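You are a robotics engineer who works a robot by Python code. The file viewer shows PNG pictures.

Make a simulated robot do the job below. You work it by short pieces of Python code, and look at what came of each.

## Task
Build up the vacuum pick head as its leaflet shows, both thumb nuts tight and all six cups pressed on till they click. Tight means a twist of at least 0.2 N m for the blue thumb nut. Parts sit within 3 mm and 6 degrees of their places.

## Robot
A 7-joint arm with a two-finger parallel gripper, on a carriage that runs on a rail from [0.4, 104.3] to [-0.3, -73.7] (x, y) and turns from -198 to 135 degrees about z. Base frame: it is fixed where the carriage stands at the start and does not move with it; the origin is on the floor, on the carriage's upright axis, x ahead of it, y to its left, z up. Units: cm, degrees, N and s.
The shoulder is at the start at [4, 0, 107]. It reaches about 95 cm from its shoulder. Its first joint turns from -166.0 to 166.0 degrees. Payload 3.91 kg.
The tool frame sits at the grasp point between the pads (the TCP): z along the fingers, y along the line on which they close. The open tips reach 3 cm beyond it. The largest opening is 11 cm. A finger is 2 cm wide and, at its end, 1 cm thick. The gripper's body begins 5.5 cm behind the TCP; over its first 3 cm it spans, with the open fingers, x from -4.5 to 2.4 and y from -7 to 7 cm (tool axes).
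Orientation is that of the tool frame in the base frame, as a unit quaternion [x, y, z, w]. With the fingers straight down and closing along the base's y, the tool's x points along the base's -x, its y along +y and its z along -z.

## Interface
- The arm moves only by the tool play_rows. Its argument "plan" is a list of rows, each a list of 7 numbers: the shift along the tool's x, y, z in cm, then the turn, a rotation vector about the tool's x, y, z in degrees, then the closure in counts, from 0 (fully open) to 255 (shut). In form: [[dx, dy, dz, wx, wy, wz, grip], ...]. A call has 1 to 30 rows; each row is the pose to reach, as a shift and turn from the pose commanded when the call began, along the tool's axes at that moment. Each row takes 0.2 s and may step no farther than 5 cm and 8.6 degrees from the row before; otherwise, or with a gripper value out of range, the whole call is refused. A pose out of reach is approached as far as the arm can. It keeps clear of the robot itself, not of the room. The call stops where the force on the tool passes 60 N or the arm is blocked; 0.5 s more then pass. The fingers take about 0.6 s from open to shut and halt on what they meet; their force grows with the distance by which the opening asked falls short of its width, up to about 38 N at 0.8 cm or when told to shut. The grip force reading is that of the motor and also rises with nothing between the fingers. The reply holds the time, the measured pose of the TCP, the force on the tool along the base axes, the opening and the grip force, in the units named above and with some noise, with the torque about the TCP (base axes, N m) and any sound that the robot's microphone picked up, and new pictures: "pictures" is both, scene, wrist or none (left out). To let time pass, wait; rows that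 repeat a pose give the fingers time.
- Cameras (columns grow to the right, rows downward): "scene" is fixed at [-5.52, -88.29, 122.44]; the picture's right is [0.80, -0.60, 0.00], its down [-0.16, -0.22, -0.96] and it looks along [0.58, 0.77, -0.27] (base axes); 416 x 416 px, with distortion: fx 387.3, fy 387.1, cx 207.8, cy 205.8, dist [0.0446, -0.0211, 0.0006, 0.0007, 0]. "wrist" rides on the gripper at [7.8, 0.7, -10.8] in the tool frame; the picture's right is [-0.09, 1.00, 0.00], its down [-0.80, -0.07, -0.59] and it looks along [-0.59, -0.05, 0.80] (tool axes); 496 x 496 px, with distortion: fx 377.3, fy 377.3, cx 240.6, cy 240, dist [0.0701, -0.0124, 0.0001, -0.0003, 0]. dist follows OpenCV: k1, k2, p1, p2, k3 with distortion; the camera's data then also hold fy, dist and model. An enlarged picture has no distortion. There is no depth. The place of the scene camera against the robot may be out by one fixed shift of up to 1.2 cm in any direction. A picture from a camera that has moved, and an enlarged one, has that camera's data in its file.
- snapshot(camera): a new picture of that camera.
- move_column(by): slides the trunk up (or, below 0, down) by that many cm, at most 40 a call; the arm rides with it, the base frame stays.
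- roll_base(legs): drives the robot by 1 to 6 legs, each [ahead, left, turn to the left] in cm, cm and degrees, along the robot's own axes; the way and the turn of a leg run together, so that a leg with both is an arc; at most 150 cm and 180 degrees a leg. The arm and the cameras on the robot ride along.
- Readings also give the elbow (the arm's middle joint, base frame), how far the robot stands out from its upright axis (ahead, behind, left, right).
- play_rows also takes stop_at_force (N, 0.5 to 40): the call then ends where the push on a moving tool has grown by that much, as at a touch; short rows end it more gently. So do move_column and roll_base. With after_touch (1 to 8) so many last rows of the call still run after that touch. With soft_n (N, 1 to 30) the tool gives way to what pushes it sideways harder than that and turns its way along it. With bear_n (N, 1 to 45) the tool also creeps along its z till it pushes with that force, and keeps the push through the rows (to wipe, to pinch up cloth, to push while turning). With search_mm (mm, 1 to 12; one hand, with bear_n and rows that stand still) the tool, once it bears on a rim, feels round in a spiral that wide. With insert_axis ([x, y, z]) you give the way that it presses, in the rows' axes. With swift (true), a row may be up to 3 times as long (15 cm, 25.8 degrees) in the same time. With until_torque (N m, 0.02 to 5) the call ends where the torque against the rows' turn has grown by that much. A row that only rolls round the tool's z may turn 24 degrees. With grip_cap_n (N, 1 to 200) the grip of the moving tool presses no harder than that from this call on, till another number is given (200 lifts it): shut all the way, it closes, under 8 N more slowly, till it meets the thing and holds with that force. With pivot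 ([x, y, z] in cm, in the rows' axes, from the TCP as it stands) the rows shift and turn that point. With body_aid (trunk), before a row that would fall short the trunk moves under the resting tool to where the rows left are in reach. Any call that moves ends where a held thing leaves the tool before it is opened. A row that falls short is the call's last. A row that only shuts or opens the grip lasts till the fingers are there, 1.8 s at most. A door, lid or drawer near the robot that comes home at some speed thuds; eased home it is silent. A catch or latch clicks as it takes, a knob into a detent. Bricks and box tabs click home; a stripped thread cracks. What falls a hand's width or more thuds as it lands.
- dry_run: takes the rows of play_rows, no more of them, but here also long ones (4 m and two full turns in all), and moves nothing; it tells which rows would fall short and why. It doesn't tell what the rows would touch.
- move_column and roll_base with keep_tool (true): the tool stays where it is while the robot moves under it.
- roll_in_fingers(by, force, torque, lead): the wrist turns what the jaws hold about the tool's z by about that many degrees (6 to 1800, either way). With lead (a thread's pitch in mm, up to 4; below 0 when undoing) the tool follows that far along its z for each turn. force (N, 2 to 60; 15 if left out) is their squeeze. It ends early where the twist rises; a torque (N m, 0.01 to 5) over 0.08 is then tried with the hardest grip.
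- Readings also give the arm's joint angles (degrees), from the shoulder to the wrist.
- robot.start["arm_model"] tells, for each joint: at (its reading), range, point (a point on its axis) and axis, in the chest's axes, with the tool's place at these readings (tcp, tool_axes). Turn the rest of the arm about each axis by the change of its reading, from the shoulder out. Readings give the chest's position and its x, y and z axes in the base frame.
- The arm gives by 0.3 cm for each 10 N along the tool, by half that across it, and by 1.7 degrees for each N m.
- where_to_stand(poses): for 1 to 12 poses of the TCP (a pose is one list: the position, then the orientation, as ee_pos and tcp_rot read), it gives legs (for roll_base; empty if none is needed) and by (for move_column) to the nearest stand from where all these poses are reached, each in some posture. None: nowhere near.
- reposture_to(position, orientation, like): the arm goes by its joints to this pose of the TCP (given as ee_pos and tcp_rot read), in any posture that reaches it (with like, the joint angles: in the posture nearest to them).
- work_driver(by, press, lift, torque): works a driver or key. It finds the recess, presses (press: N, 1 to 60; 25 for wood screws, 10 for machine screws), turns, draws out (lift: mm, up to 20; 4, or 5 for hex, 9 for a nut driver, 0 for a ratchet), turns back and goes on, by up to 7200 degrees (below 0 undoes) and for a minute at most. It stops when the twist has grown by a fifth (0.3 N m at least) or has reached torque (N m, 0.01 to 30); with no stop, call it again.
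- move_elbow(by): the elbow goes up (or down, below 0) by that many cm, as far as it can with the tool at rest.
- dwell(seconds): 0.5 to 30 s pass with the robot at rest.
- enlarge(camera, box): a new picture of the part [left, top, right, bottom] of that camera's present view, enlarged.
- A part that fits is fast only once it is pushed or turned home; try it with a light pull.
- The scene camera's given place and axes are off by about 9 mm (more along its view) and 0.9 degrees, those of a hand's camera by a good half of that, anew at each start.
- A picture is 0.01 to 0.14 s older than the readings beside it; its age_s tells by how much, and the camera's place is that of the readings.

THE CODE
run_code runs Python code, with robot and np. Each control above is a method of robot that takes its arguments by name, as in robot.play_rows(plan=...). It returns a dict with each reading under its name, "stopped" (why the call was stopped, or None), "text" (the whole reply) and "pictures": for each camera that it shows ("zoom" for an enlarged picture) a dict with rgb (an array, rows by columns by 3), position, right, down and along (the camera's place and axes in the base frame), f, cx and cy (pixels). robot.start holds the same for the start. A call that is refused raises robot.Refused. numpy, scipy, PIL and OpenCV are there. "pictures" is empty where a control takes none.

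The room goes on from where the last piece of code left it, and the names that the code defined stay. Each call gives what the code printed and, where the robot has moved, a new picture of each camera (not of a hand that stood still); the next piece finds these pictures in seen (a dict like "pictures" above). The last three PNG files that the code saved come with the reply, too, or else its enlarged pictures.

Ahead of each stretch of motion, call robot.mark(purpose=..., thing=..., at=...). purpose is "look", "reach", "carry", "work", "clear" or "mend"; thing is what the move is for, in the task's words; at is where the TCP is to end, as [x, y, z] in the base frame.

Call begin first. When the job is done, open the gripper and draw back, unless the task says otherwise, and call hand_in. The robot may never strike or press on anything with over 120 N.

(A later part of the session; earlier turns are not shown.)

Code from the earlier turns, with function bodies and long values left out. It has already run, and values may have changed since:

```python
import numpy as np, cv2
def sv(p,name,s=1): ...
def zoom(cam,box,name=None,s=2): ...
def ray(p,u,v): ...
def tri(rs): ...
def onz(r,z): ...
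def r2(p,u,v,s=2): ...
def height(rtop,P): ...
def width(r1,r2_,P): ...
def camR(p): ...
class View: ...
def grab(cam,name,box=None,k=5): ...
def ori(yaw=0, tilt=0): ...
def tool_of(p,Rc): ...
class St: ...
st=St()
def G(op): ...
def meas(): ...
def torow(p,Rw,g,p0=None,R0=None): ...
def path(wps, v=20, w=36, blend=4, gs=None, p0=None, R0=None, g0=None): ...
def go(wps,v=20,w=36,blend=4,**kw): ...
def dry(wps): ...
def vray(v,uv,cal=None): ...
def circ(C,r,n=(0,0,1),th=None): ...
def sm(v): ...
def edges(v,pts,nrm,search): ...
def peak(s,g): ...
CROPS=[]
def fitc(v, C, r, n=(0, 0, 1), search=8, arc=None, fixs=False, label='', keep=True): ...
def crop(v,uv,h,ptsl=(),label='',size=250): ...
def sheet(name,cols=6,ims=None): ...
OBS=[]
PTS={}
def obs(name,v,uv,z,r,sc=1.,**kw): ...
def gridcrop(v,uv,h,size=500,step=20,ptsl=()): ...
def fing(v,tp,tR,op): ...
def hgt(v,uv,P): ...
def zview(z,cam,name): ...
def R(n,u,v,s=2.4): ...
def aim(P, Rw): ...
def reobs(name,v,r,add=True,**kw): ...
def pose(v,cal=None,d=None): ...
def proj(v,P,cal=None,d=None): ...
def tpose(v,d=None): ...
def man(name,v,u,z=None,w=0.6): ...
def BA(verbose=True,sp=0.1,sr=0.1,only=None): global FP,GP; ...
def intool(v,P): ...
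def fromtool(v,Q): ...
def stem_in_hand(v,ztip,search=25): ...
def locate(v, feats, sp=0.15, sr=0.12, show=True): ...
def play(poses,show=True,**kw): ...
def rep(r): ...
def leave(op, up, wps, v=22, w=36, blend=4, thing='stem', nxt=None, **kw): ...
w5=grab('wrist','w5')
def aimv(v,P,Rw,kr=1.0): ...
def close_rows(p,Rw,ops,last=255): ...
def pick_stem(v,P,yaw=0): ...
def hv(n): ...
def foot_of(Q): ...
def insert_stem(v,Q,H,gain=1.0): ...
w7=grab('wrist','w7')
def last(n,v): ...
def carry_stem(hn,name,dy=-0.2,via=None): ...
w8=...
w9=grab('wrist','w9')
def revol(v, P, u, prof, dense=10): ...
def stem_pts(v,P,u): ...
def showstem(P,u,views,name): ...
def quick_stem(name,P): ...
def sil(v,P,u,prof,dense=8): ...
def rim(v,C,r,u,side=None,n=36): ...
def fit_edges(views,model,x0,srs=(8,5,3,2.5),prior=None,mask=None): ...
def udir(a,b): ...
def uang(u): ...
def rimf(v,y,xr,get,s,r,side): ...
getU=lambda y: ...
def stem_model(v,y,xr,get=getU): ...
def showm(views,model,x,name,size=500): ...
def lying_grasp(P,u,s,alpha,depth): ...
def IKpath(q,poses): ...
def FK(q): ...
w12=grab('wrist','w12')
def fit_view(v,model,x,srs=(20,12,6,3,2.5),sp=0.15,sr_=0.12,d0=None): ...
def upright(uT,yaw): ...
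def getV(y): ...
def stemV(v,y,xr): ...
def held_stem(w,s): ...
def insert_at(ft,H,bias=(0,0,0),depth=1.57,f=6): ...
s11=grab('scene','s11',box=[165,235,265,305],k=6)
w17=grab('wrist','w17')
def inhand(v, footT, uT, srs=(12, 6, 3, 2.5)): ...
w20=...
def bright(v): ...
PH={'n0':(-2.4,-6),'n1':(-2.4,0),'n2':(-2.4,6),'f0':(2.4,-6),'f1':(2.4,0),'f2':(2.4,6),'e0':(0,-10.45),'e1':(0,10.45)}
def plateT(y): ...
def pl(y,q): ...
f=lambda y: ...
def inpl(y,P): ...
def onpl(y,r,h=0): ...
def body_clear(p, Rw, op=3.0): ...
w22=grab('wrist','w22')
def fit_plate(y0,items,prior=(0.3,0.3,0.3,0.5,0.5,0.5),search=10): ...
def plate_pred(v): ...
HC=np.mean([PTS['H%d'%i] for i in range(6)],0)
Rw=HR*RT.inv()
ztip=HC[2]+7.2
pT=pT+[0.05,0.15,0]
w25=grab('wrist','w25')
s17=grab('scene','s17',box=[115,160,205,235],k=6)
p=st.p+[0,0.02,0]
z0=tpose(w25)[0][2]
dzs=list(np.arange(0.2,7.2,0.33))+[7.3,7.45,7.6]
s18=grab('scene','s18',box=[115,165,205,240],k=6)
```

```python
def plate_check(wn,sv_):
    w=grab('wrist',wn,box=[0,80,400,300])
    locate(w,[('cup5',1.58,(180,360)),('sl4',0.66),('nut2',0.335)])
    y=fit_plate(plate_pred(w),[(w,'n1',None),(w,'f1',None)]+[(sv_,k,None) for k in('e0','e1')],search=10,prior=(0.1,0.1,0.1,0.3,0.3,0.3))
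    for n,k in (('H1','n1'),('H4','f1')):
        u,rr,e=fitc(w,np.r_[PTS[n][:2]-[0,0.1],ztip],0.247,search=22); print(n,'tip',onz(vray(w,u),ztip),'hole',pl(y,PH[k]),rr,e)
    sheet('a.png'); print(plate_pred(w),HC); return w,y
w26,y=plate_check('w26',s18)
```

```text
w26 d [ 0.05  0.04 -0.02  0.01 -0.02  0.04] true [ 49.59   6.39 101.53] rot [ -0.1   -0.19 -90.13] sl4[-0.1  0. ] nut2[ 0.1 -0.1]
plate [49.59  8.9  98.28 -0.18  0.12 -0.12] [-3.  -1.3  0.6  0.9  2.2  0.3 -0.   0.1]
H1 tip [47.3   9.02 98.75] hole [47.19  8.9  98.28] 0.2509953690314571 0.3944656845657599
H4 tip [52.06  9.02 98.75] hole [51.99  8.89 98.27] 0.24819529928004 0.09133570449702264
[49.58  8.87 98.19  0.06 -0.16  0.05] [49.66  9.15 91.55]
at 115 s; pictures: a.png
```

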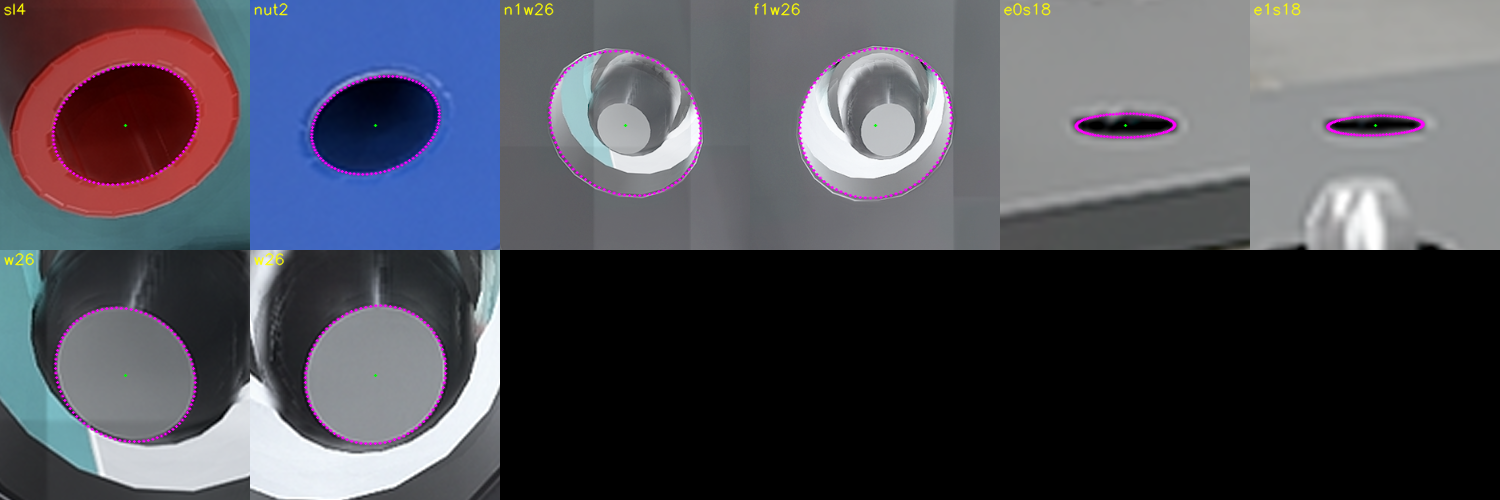

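```python
p=st.p+[0.07,0.19,0]; z1=tpose(w26)[0][2]; left=y[2]-92.45
dzs=[-0.05,-0.05,0.08,0.25]+list(np.arange(0.5,left-0.05,0.3))+[left+0.05,left+0.2,left+0.35]
r=play([(p+[0,0,-dz],st.R,255) for dz in dzs],stop_at_force=6); print('went',z1-st.mp[2],'of',left)
s19=grab('scene','s19',box=[115,165,205,240],k=6); sv(bright(s19).img,'b.png',2)
```

```text
t 120.2 cmd [49.79  7.05 96.96] meas [49.78  6.65 96.96] ee [49.65, 6.72, 96.69] drot [0.13 0.11 0.04] F [-3.3, -0.1, -3.0] M [-0.07, 0.11, 0.0] open 1.18 37.7 q [-43.4, 36.1, -10.9, 91.0, 7.8, 53.9, 120.1] ["stopped in row 22: the force on the tool changed by as much as was asked; the commanded pose now lies on the row's line, as far along as the tool got"]
went 4.569842028935469 of 5.8281661961073326
at 120 s; pictures: scene, wrist, b.png
```

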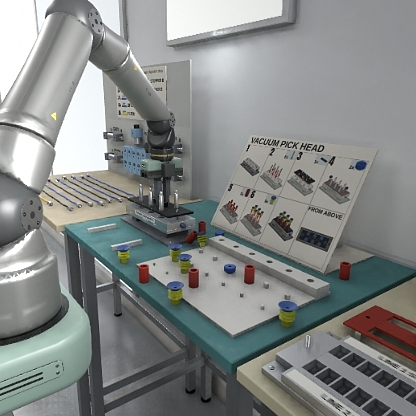

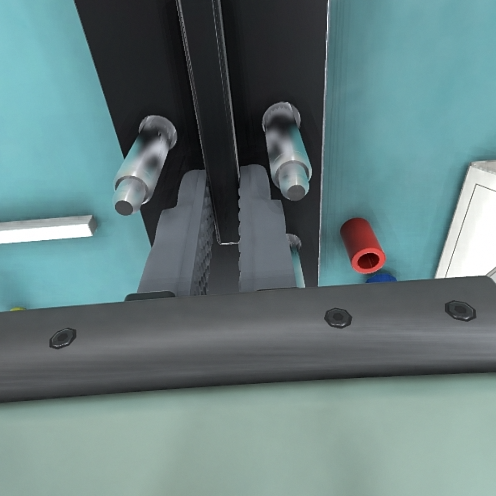

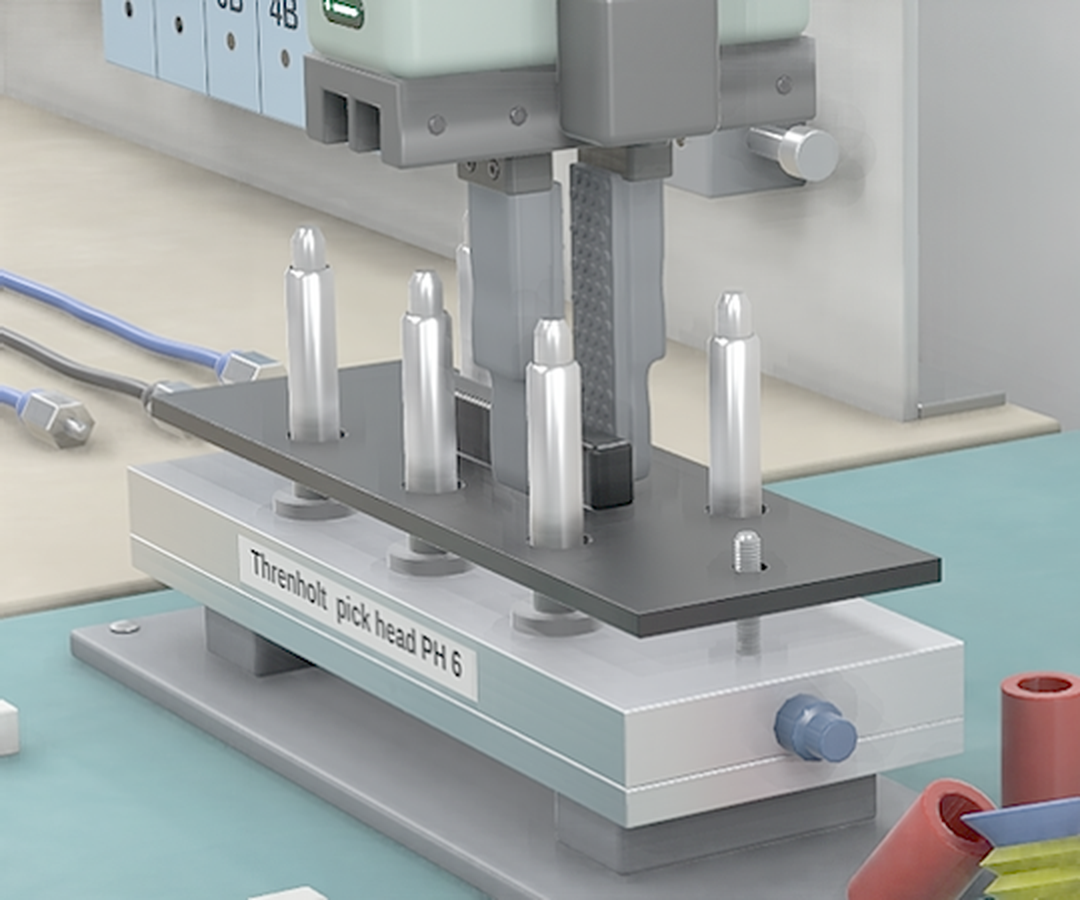

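```python
p=st.p+[-0.14,-0.02,0]; z1=st.mp[2]
r=play([(p+[0,0,-dz],st.R,255) for dz in (0.05,0.25,0.5,0.75,1.0,1.2,1.35,1.5,1.65,1.8)],stop_at_force=10); print('went',z1-st.mp[2])
s20=grab('scene','s20',box=[115,165,205,240],k=6); sv(bright(s20).img,'b.png',2)
y=fit_plate(np.r_[HC[:2],92.45,0,0,-0.13],[(s20,'e0',(110,250))],prior=(0.02,0.02,0.3,0.1,0.1,0.1)); CROPS.clear()
for q in [(-4,-12.2),(4,-12.2),(-4,12.2)]: print(proj(s20,pl(np.r_[HC[:2],92.45,0,0,-0.13],q))*2)
```

```text
t 122.5 cmd [49.65  7.03 95.89] meas [49.61  6.77 95.89] ee [49.47, 6.75, 95.74] drot [ 0.3  -0.21  0.04] F [0.4, 0.4, -2.5] M [-0.03, 0.02, 0.03] open 1.18 37.6 q [-43.4, 36.5, -10.7, 92.0, 8.1, 52.1, 120.0] ["stopped in row 9: the force on the tool changed by as much as was asked; the commanded pose now lies on the row's line, as far along as the tool got"]
went 1.066737992300844
plate [50.25  9.14 92.48 -0.    0.    0.08] [-1.3  0. ]
[635.61 665.21]
[938.68 604.75]
[145.99 432.65]
at 122 s; pictures: scene, wrist, b.png
```

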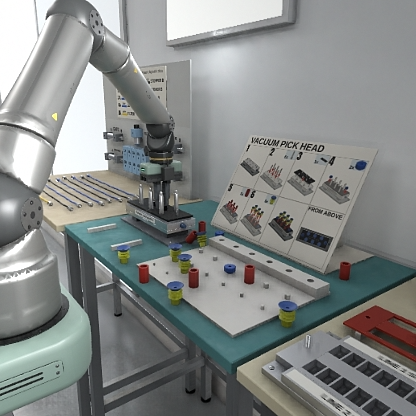

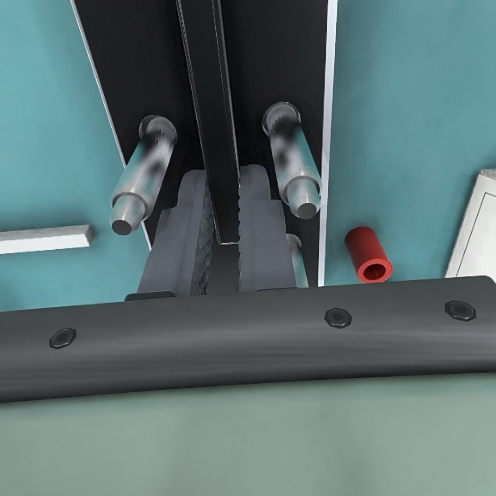

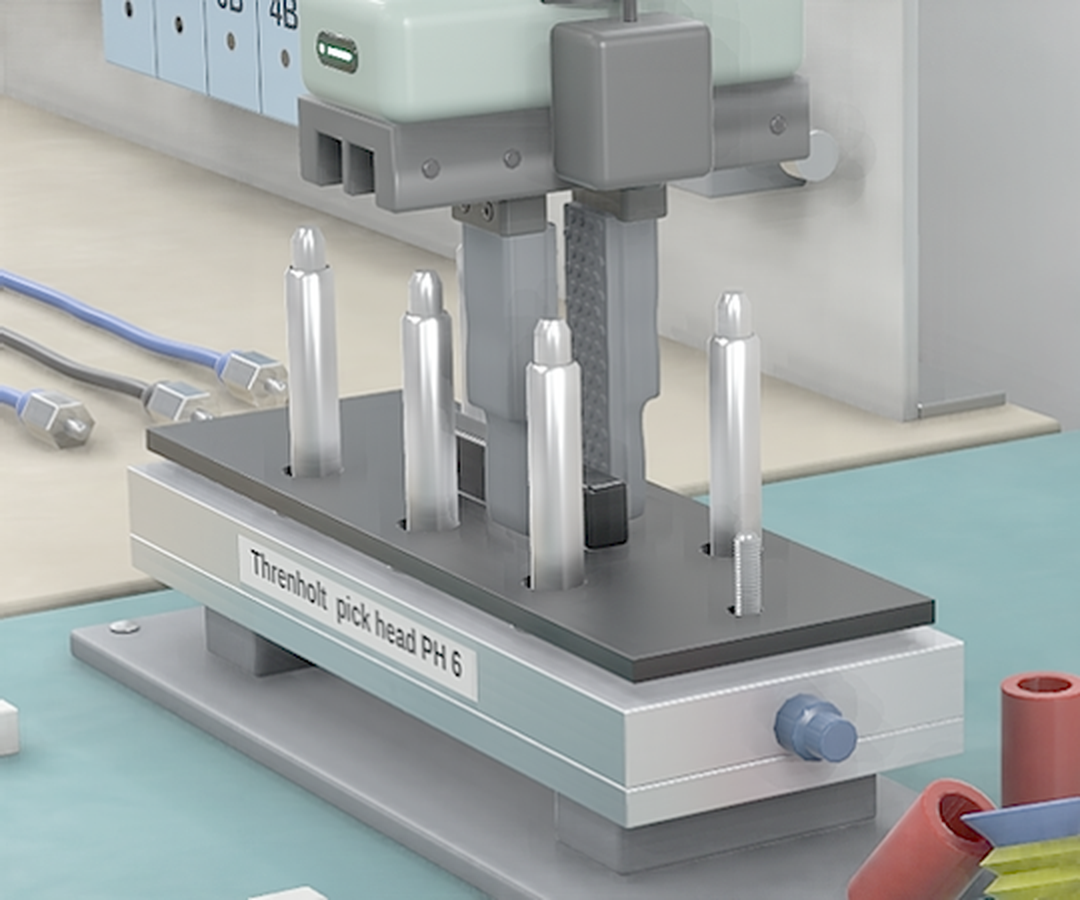

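```python
def nut_model(v,y,xr):
    X=[];Tg=[]
    for k in range(10):
        a=np.radians(y[3]+36*k); n=np.array([np.cos(a),np.sin(a),0]); t=np.array([-n[1],n[0],0])
        for s in np.linspace(-0.28,0.28,6): X.append(y[:3]+n*y[4]+t*s); Tg.append(t)
    return np.array(X),np.array(Tg)
def fit_nut(P,views,name):
    best=None
    for a in range(0,36,6):
        x,e=fit_edges(views,nut_model,np.r_[P,a,1.22],srs=(5,3,2.5),prior=[0.01,0.01,0.01,30,0.1])
        sc=0
        for v in views:
            X,Tg=nut_model(v,x,x); q=proj(v,X); t=proj(v,X+Tg*0.01)-q; t/=np.linalg.norm(t,axis=1)[:,None]; sc+=np.sqrt(peak(*edges(v,q,np.c_[t[:,1],-t[:,0]],1.5))[1]).mean()
        if best is None or sc>best[0]: best=(sc,x)
    showm(views,nut_model,best[1],name,400); print(best[1]); return best[1]
N2=fit_nut(PTS['nut2'],[w5,w7,w25],'a.png'); N1=fit_nut(PTS['nut1'],[w7,w9,w17],'b.png')
zs=np.linspace(92.0,94.1,400); q=proj(w20,np.c_[np.full(400,PTS['stud0'][0]-0.28),np.full(400,PTS['stud0'][1]+0.08),zs])
I=cv2.remap(w20.img.mean(2).astype(np.float32),q[:,:1].astype(np.float32),q[:,1:].astype(np.float32),cv2.INTER_LINEAR).ravel(); I-=I.mean()
ps=np.arange(0.06,0.3,0.001); print('pitch',ps[np.argmax([abs((I*np.exp(2j*np.pi*zs/p_)).sum()) for p_ in ps])])
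sheet('c.png',2,[gridcrop(s11,proj(s11,PTS['nut1']-[0,0,0.7]),50,500,ptsl=[proj(s11,circ(PTS['nut1']-[0,0,1.0],1.26))[::3],proj(s11,circ(PTS['nut1']-[0,0,1.4],0.75))[::3]]),gridcrop(w7,proj(w7,PTS['nut1']),50,500)])
print(PTS['nut1'],PTS['nut2'],PTS['sl1'],PTS['sl3'])
```

```text
[59.74 -6.95 87.48 18.09  1.24]
[ 46.57 -27.15  88.08  19.08   1.24]
pitch 0.10000000000000003
[ 46.57 -27.16  88.09] [59.74 -6.94 87.48] [ 30.01 -19.08  89.5 ] [ 46.82 -33.06  90.1 ]
at 122 s; pictures: a.png, b.png, c.png
```

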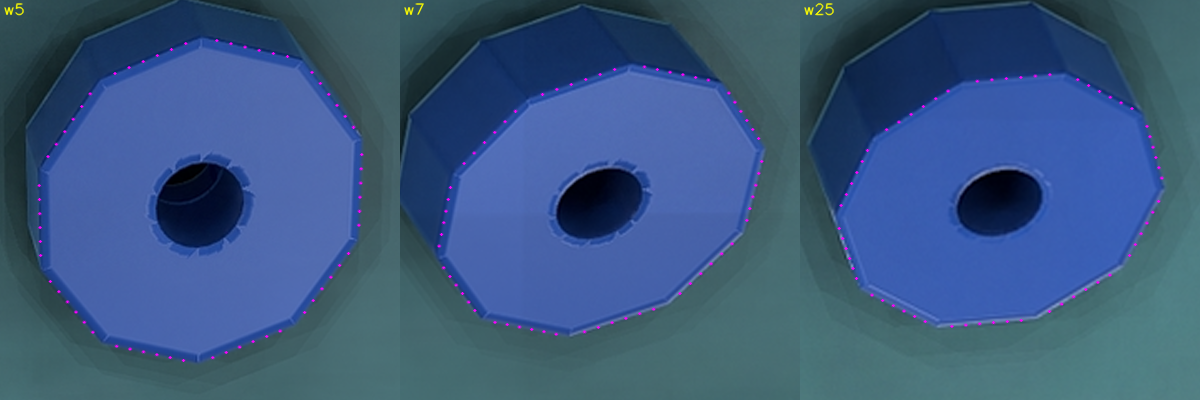

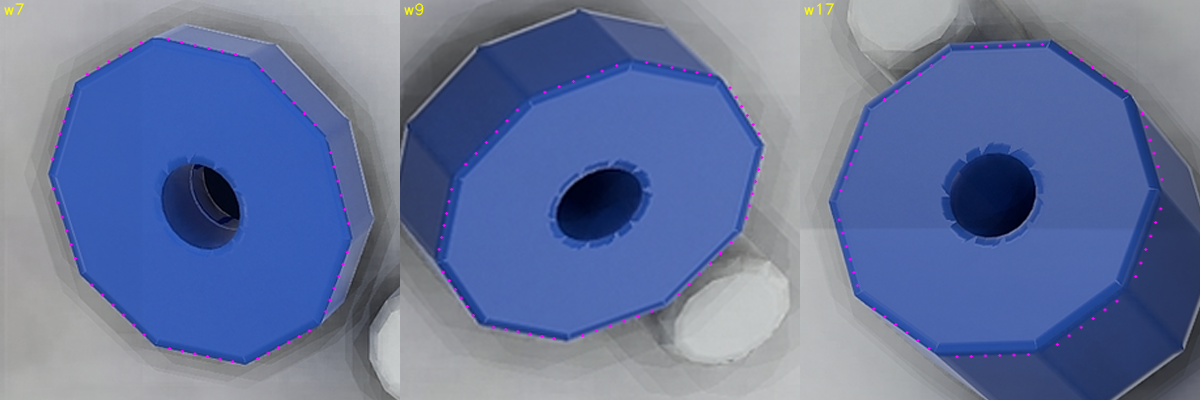

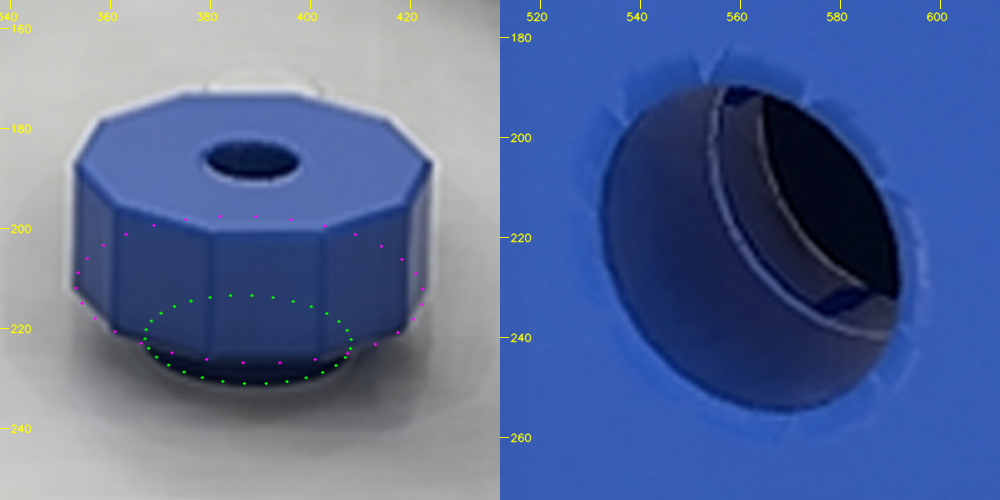

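```python
T=86.1
N=PTS['nut2']; hov=np.r_[N[:2],94.0]
wps=[(st.p+[0,0,8],st.R,G(2.1)),([N[0]-1.5,N[1]+2,102.5],ori(-12),G(3.8)),(hov,ori(0),G(3.8))]
P=path(wps,v=16,w=40,blend=2.0,g0=G(2.1)); print([float(body_clear(a,b,11*(1-g/255))) for a,b,g in P]); print(dry(wps))
robot.mark(purpose='clear',thing='plate',at=list(map(float,wps[0][0])))
play([(st.p,st.R,G(2.1))],show=False)
robot.mark(purpose='reach',thing='thumb nut',at=[N[0],N[1],89.5])
r=play(P)
w27=grab('wrist','w27'); sv(w27.img,'a.png',0.6)
locate(w27,[('nut2',0.335),('sl4',0.66),('rack5',0.695)]); CROPS.clear()
s21=grab('scene','s21',box=[115,170,250,260],k=6); sv(bright(s21).img,'b.png',1.6)
for q in [(-4,-12.2),(4,-12.2),(-4,12.2)]: print(proj(s21,pl(np.r_[HC[:2],92.45,0,0,-0.13],q))*1.6)
```

```text
[0.36, 0.37, 0.57, 1.66, 1.95, 1.52, 1.33, 1.29, 2.22, 3.18, 4.22, 5.2, 6.17, 7.09, 7.46, 6.62, 6.41, 6.45]
every row is in reach
t 127.1 cmd [59.74 -6.94 94.  ] meas [59.67 -7.17 93.8 ] ee [59.71, -7.12, 93.67] drot [ 0.21 -0.25  0.15] F [0.2, 0.4, 1.2] M [0.0, 0.0, 0.02] open 3.74 0.0 q [-15.3, 41.2, 5.3, 86.5, -4.4, 52.1, 21.7] None
w27 d [ 0.03  0.04 -0.06  0.   -0.09  0.  ] true [59.7  -7.13 93.74] rot [ 0.21 -0.34  0.16] nut2[0.1 0.4] sl4[-0.1 -0.2] rack5[ 0.  -0.1]
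[508.49 484.17]
[750.94 435.8 ]
[116.79 298.12]
at 127 s; pictures: scene, wrist, a.png, b.png
```

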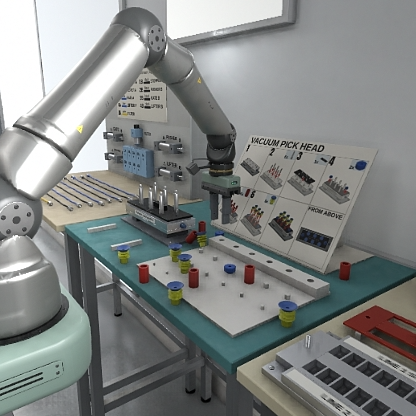

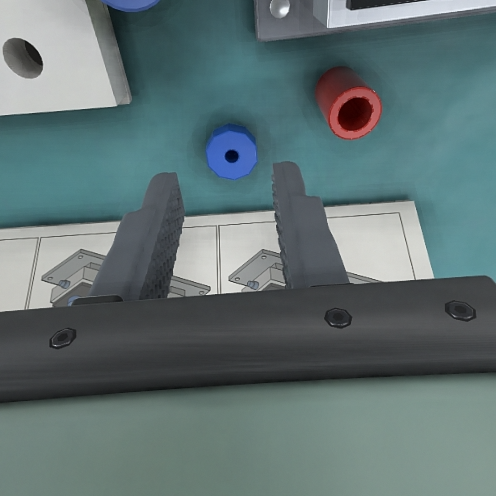

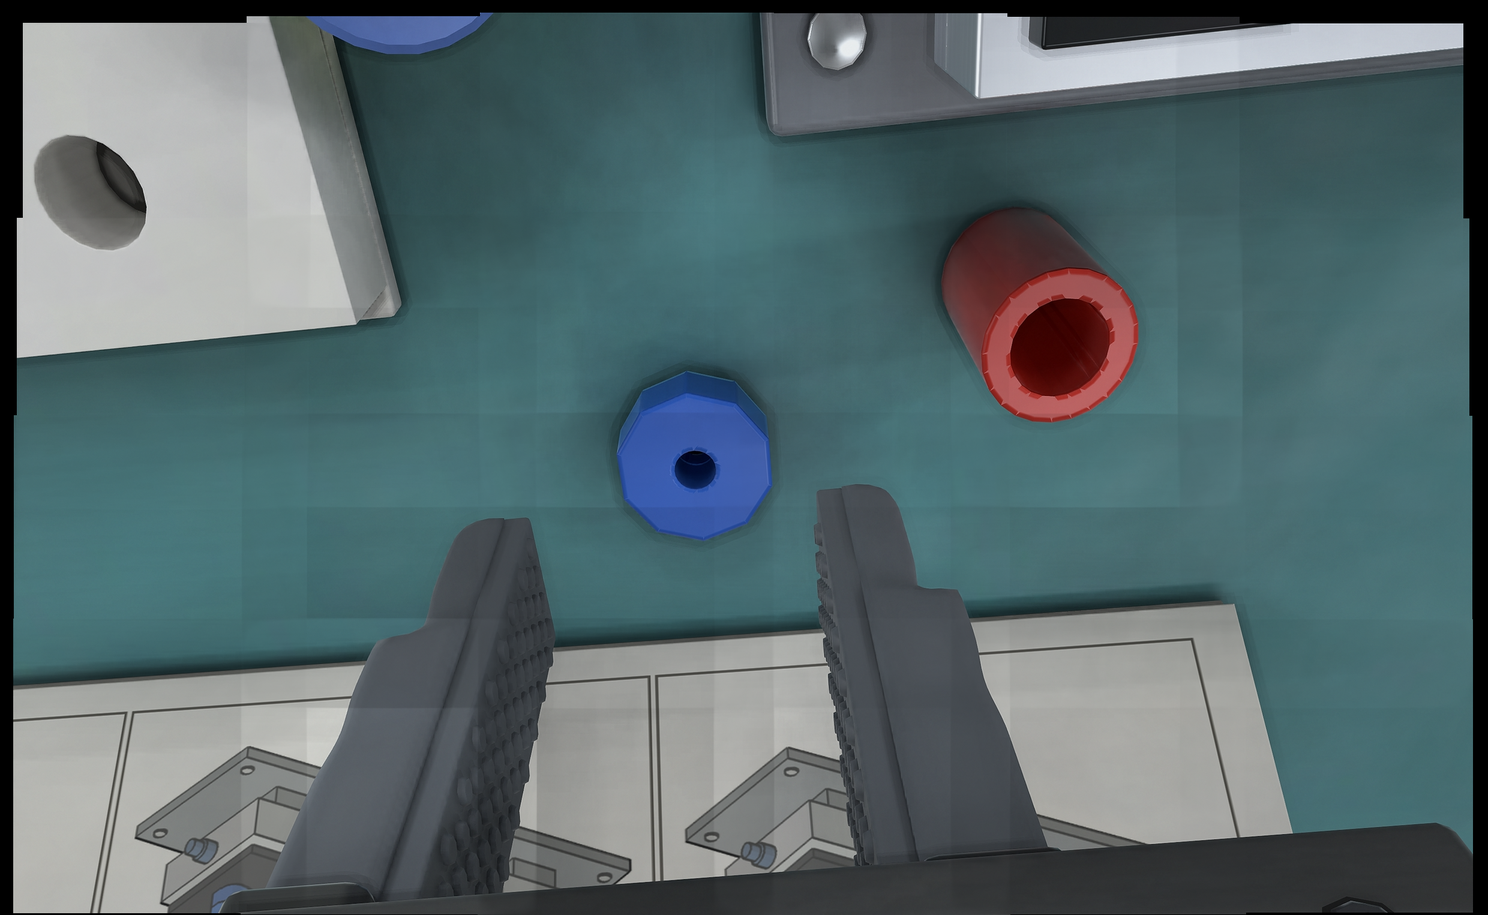

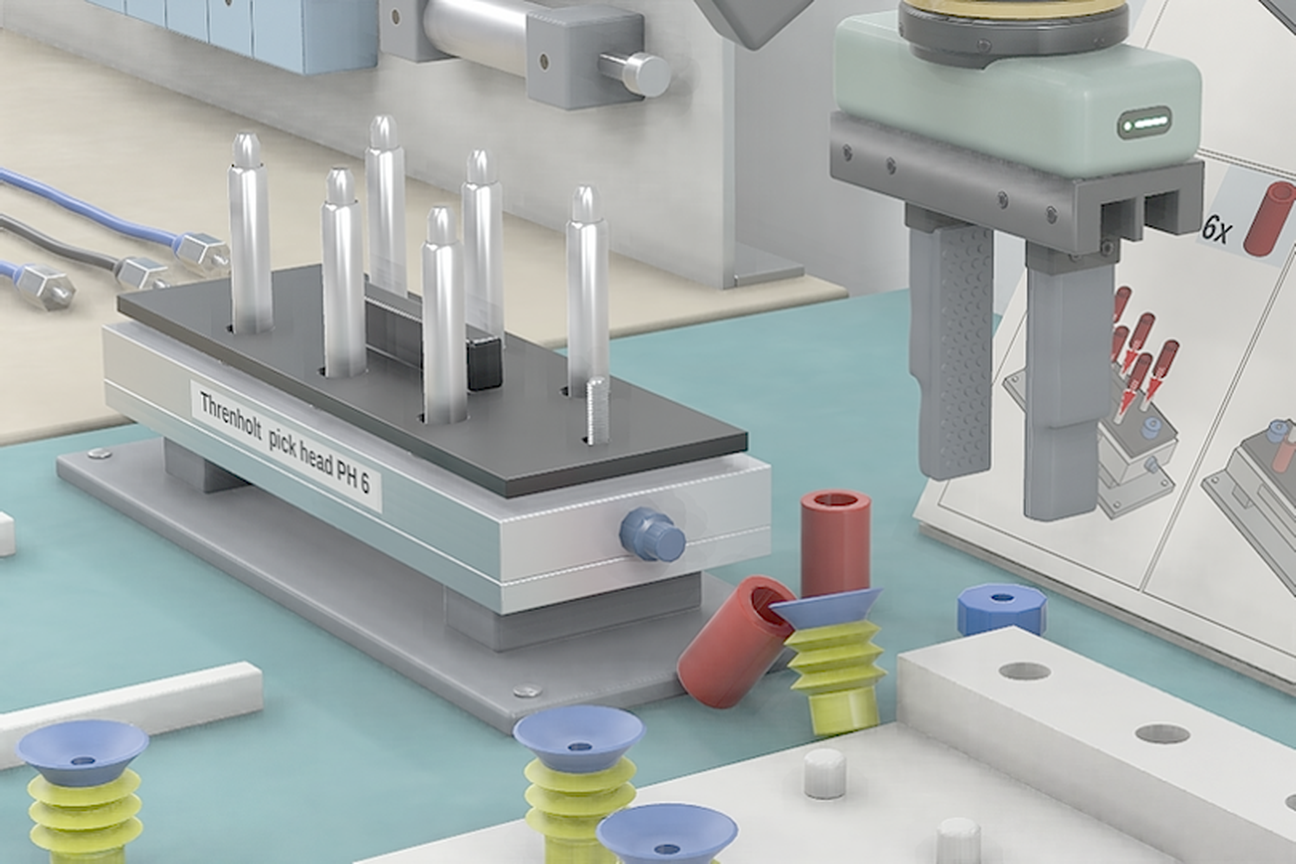

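```python
p,Rw=aimv(w27,np.r_[N[:2],89.42],ori(0),0.6); p=np.r_[N[:2],89.42]+0.8*(p-np.r_[N[:2],89.42])
r=play(path([(p,Rw,G(3.5))],v=7)+close_rows(p,Rw,[3.0,2.6,2.2]))
w28=grab('wrist','w28',box=[0,40,440,260]); sv(w28.img,'a.png',0.6)
locate(w28,[('sl4',0.66),('rack5',0.695)])
def part_in_hand(v,z,r,search=25,arc=None):
    tp,tR=tpose(v); u,rr,e=fitc(v,fromtool(v,[0,0,z]),r,n=tR.apply([0,0,-1]),search=search,arc=arc,label='held')
    o,d=vray(v,u); o=intool(v,o); d=tR.inv().apply(d); Q=o+d*(z-o[2])/d[2]; print('in hand',Q,round(rr,3),round(e,2)); return Q
zN=tpose(w28)[0][2]-N[2]; QN=part_in_hand(w28,zN,0.335); sheet('b.png')
```

```text
t 129.9 cmd [59.78 -6.8  89.63] meas [59.91 -7.04 89.53] ee [59.58, -7.07, 89.31] drot [-0.05 -0.12  0.11] F [0.4, 1.2, 1.0] M [0.03, 0.02, 0.01] open 2.32 37.5 q [-15.8, 45.3, 4.8, 86.6, -4.7, 48.4, 22.2] ['mean force: [-0.13, -0.09, -0.19]']
w28 d [-0.12  0.02 -0.05 -0.   -0.    0.01] true [59.79 -7.02 89.48] rot [-0.18  0.08  0.02] sl4[ 0. -0.]
in hand [ 0.04 -0.01  2.  ] 0.339 0.11
at 130 s; pictures: scene, wrist, a.png, b.png
```

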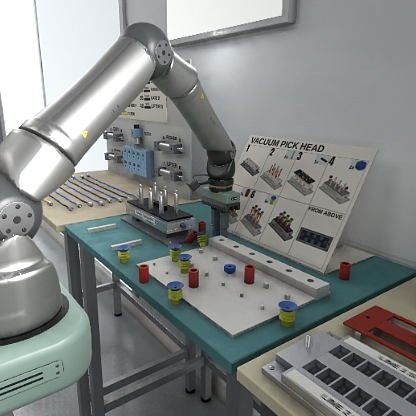

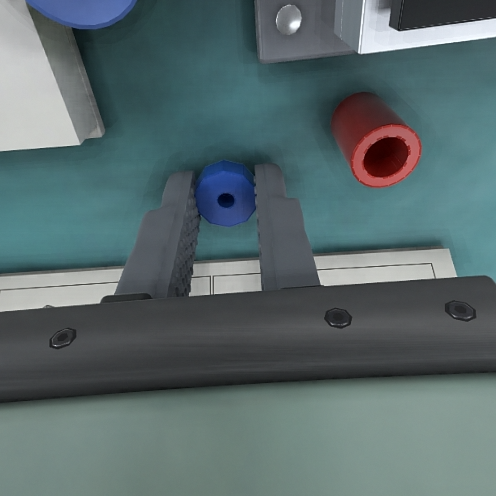

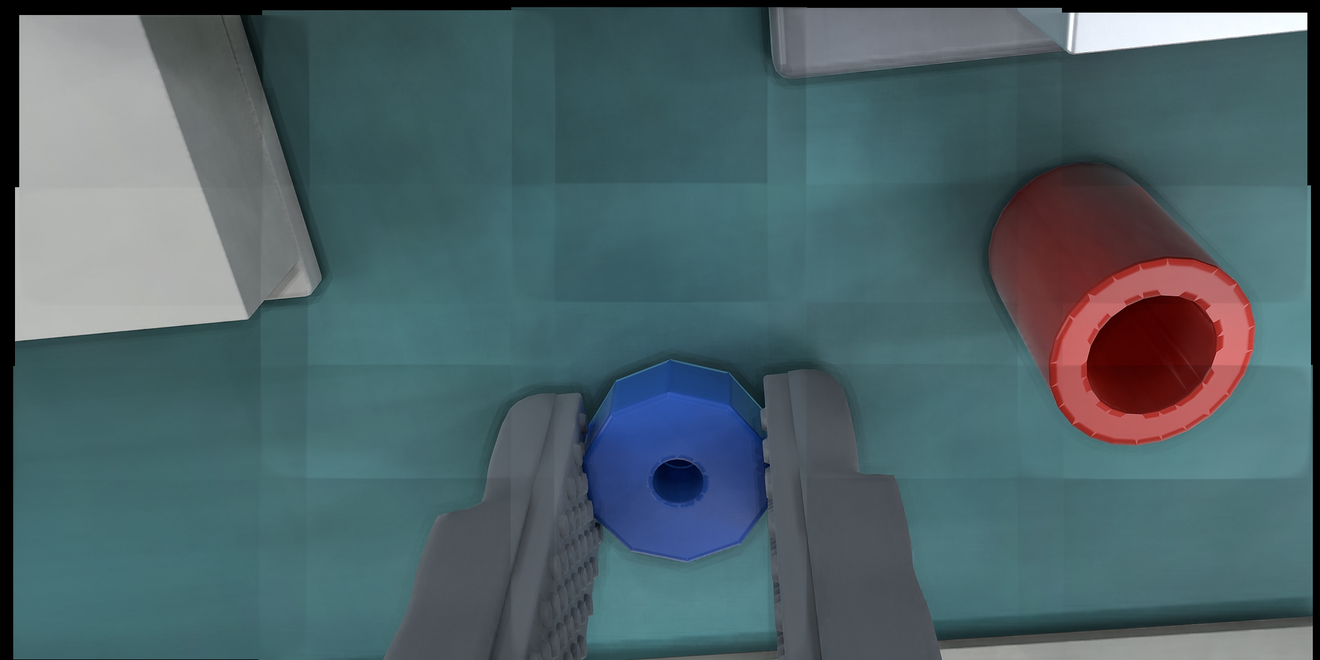

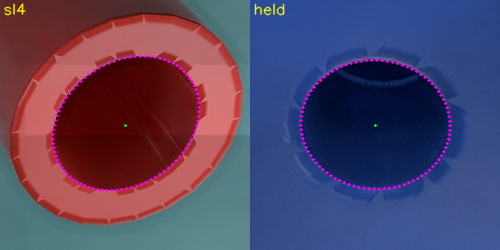

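```python
SD=PTS['stud0']; robot.mark(purpose='carry',thing='thumb nut',at=[SD[0],SD[1],97.7])
pT=np.r_[SD[:2]+[0.04,0.12],SD[2]+zN+1.4+0.8]
P=path([(np.r_[st.p[:2],100.6],ori(0)),(pT+[0,0,2],ori(0)),(pT,ori(0))],v=14,blend=2.0); print([float(body_clear(a,b,2.4)) for a,b,g in P])
r=play(P)
w29=grab('wrist','w29'); sv(w29.img,'a.png',0.6)
s22=grab('scene','s22',box=[145,175,205,235],k=6); sv(s22.img,'b.png',2.5)
```

```text
[6.36, 6.36, 6.41, 7.16, 8.51, 7.99, 5.77, 3.82, 2.58, 1.76, 1.36, 1.36]
t 132.8 cmd [49.66 -1.13 98.58] meas [49.71 -1.32 98.48] ee [49.6, -1.36, 98.5] drot [ 0.22 -0.06  0.03] F [0.5, 0.0, 0.4] M [0.01, 0.01, 0.03] open 2.32 37.7 q [-23.4, 28.7, 6.5, 100.4, -3.9, 50.9, 31.5] None
at 133 s; pictures: scene, wrist, a.png, b.png
```

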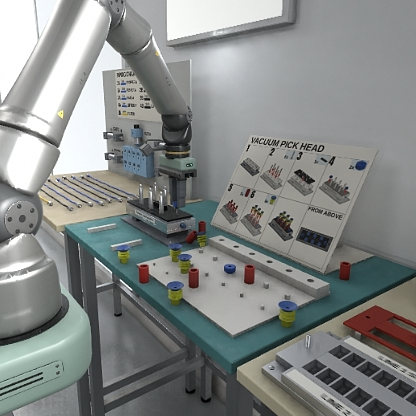

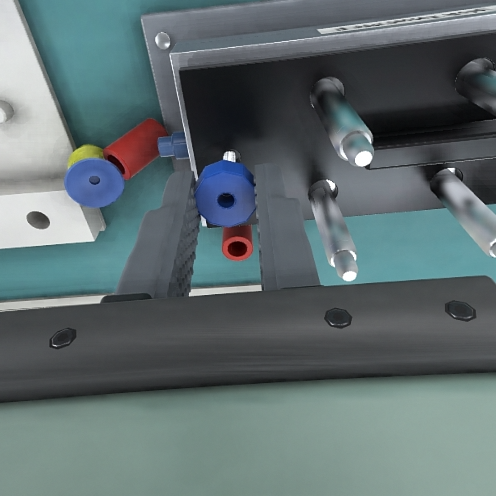

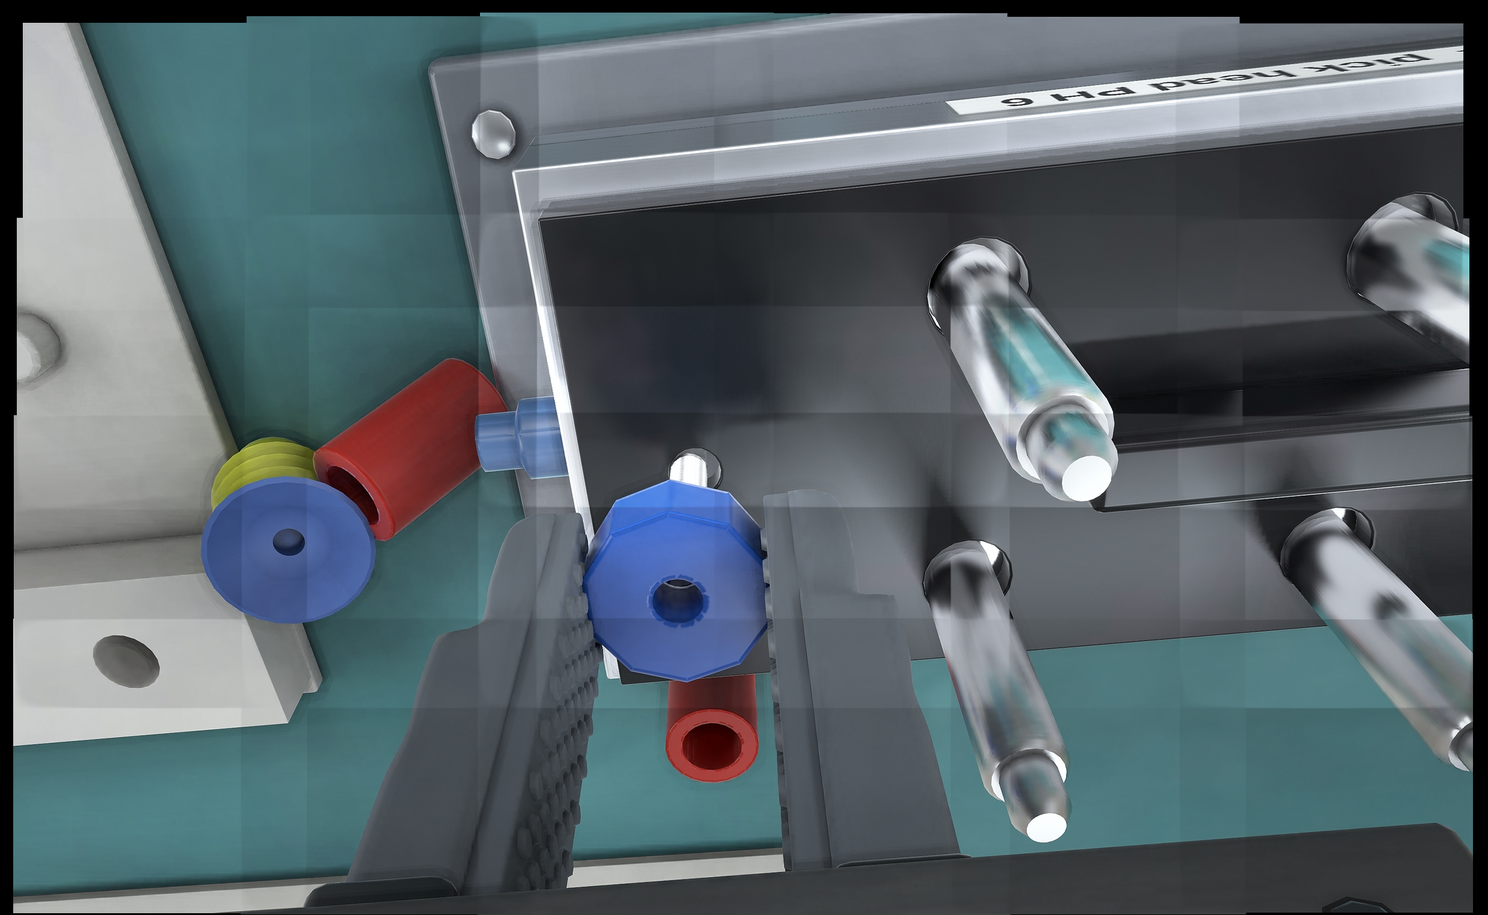

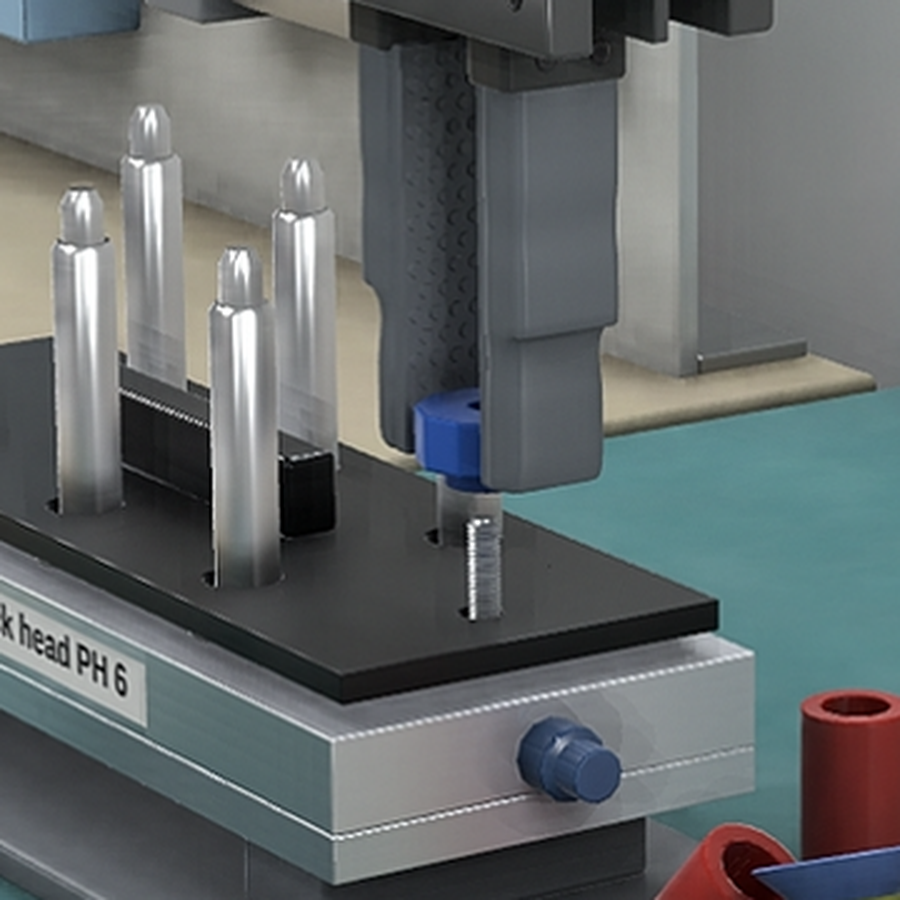

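```python
locate(w29,[('rack5',0.695),('sl4',0.66)])
for v in (w25,w27,w29):
    for n,u in v.U: OBS.append((n,v,u,1.0))
# leaning cup: fit its lip and hole as circles with a common axis
c6,e=tri([vray(w29,np.array((289,542))/.6),vray(w12,np.array((777,470))/.6),vray(w7,np.array((1253,333))/.6),vray(w22,np.array((1299,762))/.6)]); print(c6,e)
l6,e=tri([vray(w29,np.array((288,549))/.6),vray(w7,np.array((1272,335))/.6),vray(s21,np.array((826,597))/1.6)]); print(l6,e)
def cup_model(v,y,xr):
    P,u=getV(y); L=[rimf(v,y,xr,getV,0,1.585,1)]
    if v.cam=='wrist': L.append(rimf(v,y,xr,getV,-0.45,0.3,1))
    return np.vstack([l[0] for l in L]),np.vstack([l[1] for l in L])
x6,e=fit_edges([w29,w7,w12,w22,s21],cup_model,np.r_[c6+[0,0.08,0.44],2,12],srs=(14,8,5,3,2.5)); print(x6,e); showm([w29,w7,w12,w22,s21],cup_model,x6,'a.png',400)
P6,u6=getV(x6); PTS['cup6h']=P6-0.45*u6
for v in (w29,w7,w12,w22,w8):
    u,rr,e=fitc(v,PTS['cup6h'],0.3,n=u6,label='c6'); OBS.append(('cup6h',v,u,1.0))
sheet('b.png')
BA(only=('stud','cup6','sl4'))
print('nut axis',fromtool(w29,QN+[0,0,1.4]),PTS['stud0'])
print('stud base in picture',proj(w29,np.r_[PTS['stud0'][:2],92.3])*.6,'scene',proj(s22,PTS['stud0'])*2.5,proj(s22,fromtool(w29,QN))*2.5)
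```

```text
w29 d [ 0.02 -0.04 -0.04  0.01 -0.   -0.  ] true [49.73 -1.36 98.44] rot [ 0.23 -0.06  0.03] rack5[ 0. -0.] sl4[-0.  0.]
[51.7  -9.51 89.32] [0.02, 0.01, 0.01, 0.02]
[51.64 -9.37 89.8 ] [0.01, 0.06, 0.06]
[51.72 -9.35 89.78  3.16 20.5 ] 0.380852363227641
wrist [ 0.58  0.21 -0.15 -0.09 -0.14  0.59] [0.02 0.03 0.05 0.06 0.05 0.04]
scene [-0.01 -1.05  2.21  0.5   0.07 -0.55] [0.08 0.07 0.11 0.03 0.05 0.04]
finger [0.97 3.02 0.08] [ 0.67 -5.67 -8.82  2.22 -5.46 -7.39] cost 30.907899203150436
w0 d [-0.03  0.    0.08  0.    0.01  0.03] true [ 23.46 -37.98 118.32] sd [0.04 0.05 0.05 0.05 0.05 0.04]
w1 d [-0.01 -0.08 -0.09 -0.04  0.01 -0.03] true [ 30.72 -36.27  99.88] sd [0.04 0.04 0.03 0.05 0.05 0.04]
w2 d [ 0.01  0.05 -0.03  0.03 -0.01  0.02] true [ 31.17 -36.16  94.06] sd [0.04 0.04 0.03 0.05 0.06 0.05]
w3 d [ 0.05 -0.02 -0.05  0.03  0.01  0.03] true [ 52.45  16.07 102.11] sd [0.04 0.04 0.04 0.09 0.09 0.06]
w5 d [-0.07  0.07  0.01  0.02  0.04  0.01] true [ 58.25 -11.85 100.26] sd [0.03 0.03 0.03 0.08 0.09 0.04]
w7 d [ 0.05 -0.01 -0.06 -0.01 -0.02  0.01] true [ 51.07 -20.86 101.17] sd [0.03 0.03 0.03 0.06 0.07 0.04]
w8 d [ 0.05 -0.09  0.04 -0.03  0.03 -0.07] true [52.18  3.13 99.97] sd [0.03 0.03 0.03 0.07 0.06 0.04]
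w9 d [-0.   -0.06  0.03  0.03  0.01 -0.07] true [ 36.92 -45.07 106.89] sd [0.04 0.05 0.04 0.06 0.06 0.04]
w12 d [-0.11 -0.03  0.14 -0.03 -0.02  0.04] true [ 47.16 -11.15 105.31] sd [0.03 0.04 0.03 0.06 0.06 0.04]
w13 d [ 0.04  0.14 -0.01  0.01 -0.   -0.  ] true [ 54.24 -55.48  93.31] sd [0.05 0.06 0.1  0.1  0.1  0.1 ]
w11 d [ 0.02  0.07  0.07 -0.02 -0.01 -0.01] true [47.27 15.12 99.91] sd [0.04 0.04 0.04 0.08 0.1  0.06]
w22 d [ 0.06  0.08  0.06 -0.02 -0.05  0.03] true [41.74 -2.14 95.45] sd [0.03 0.03 0.03 0.08 0.07 0.05]
w6 d [-0.08 -0.07 -0.01 -0.01 -0.01 -0.01] true [52.1   9.37 99.92] sd [0.04 0.04 0.04 0.09 0.1  0.06]
w15 d [-0.04 -0.08  0.    0.03  0.01 -0.04] true [45.7   9.58 98.99] sd [0.05 0.04 0.04 0.08 0.1  0.09]
w25 d [ 0.01  0.01 -0.1   0.03  0.    0.04] true [ 49.65   6.63 103.07] sd [0.04 0.04 0.04 0.09 0.07 0.06]
w27 d [ 0.03  0.05 -0.04  0.01 -0.06 -0.01] true [59.7  -7.12 93.76] sd [0.03 0.03 0.03 0.1  0.09 0.05]
w29 d [ 0.01 -0.03 -0.02 -0.01 -0.02 -0.01] true [49.72 -1.36 98.46] sd [0.03 0.03 0.04 0.08 0.09 0.06]
cup6h [51.69 -9.51 89.37] w29[ 0.  -0.1] w7[-0.  0.] w12[ 0. -0.] w22[0.  0.1] w8[ 0. -0.]
sl4 [57.57 -1.71 89.5 ] w5[0.  0.1] s0[0.  0.1] w12[0.1 0.1] w25[-0.  0.] w27[-0.  -0.1] w29[-0.  0.]
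stud0 [49.62 -1.26 94.4 ] w8[0.  0.1] w12[-0.  -0.1] w22[ 0. -0.]
stud1 [49.68 19.58 94.4 ] w3[-0.  0.] s0[-1.3 -1.9] w11[ 0.  -0.1]
nut axis [49.68 -1.35 95.06] [49.62 -1.26 94.4 ]
stud base in picture [689.1  466.09] scene [482.3  515.74] [486.99 405.07]
at 133 s; pictures: a.png, b.png
```

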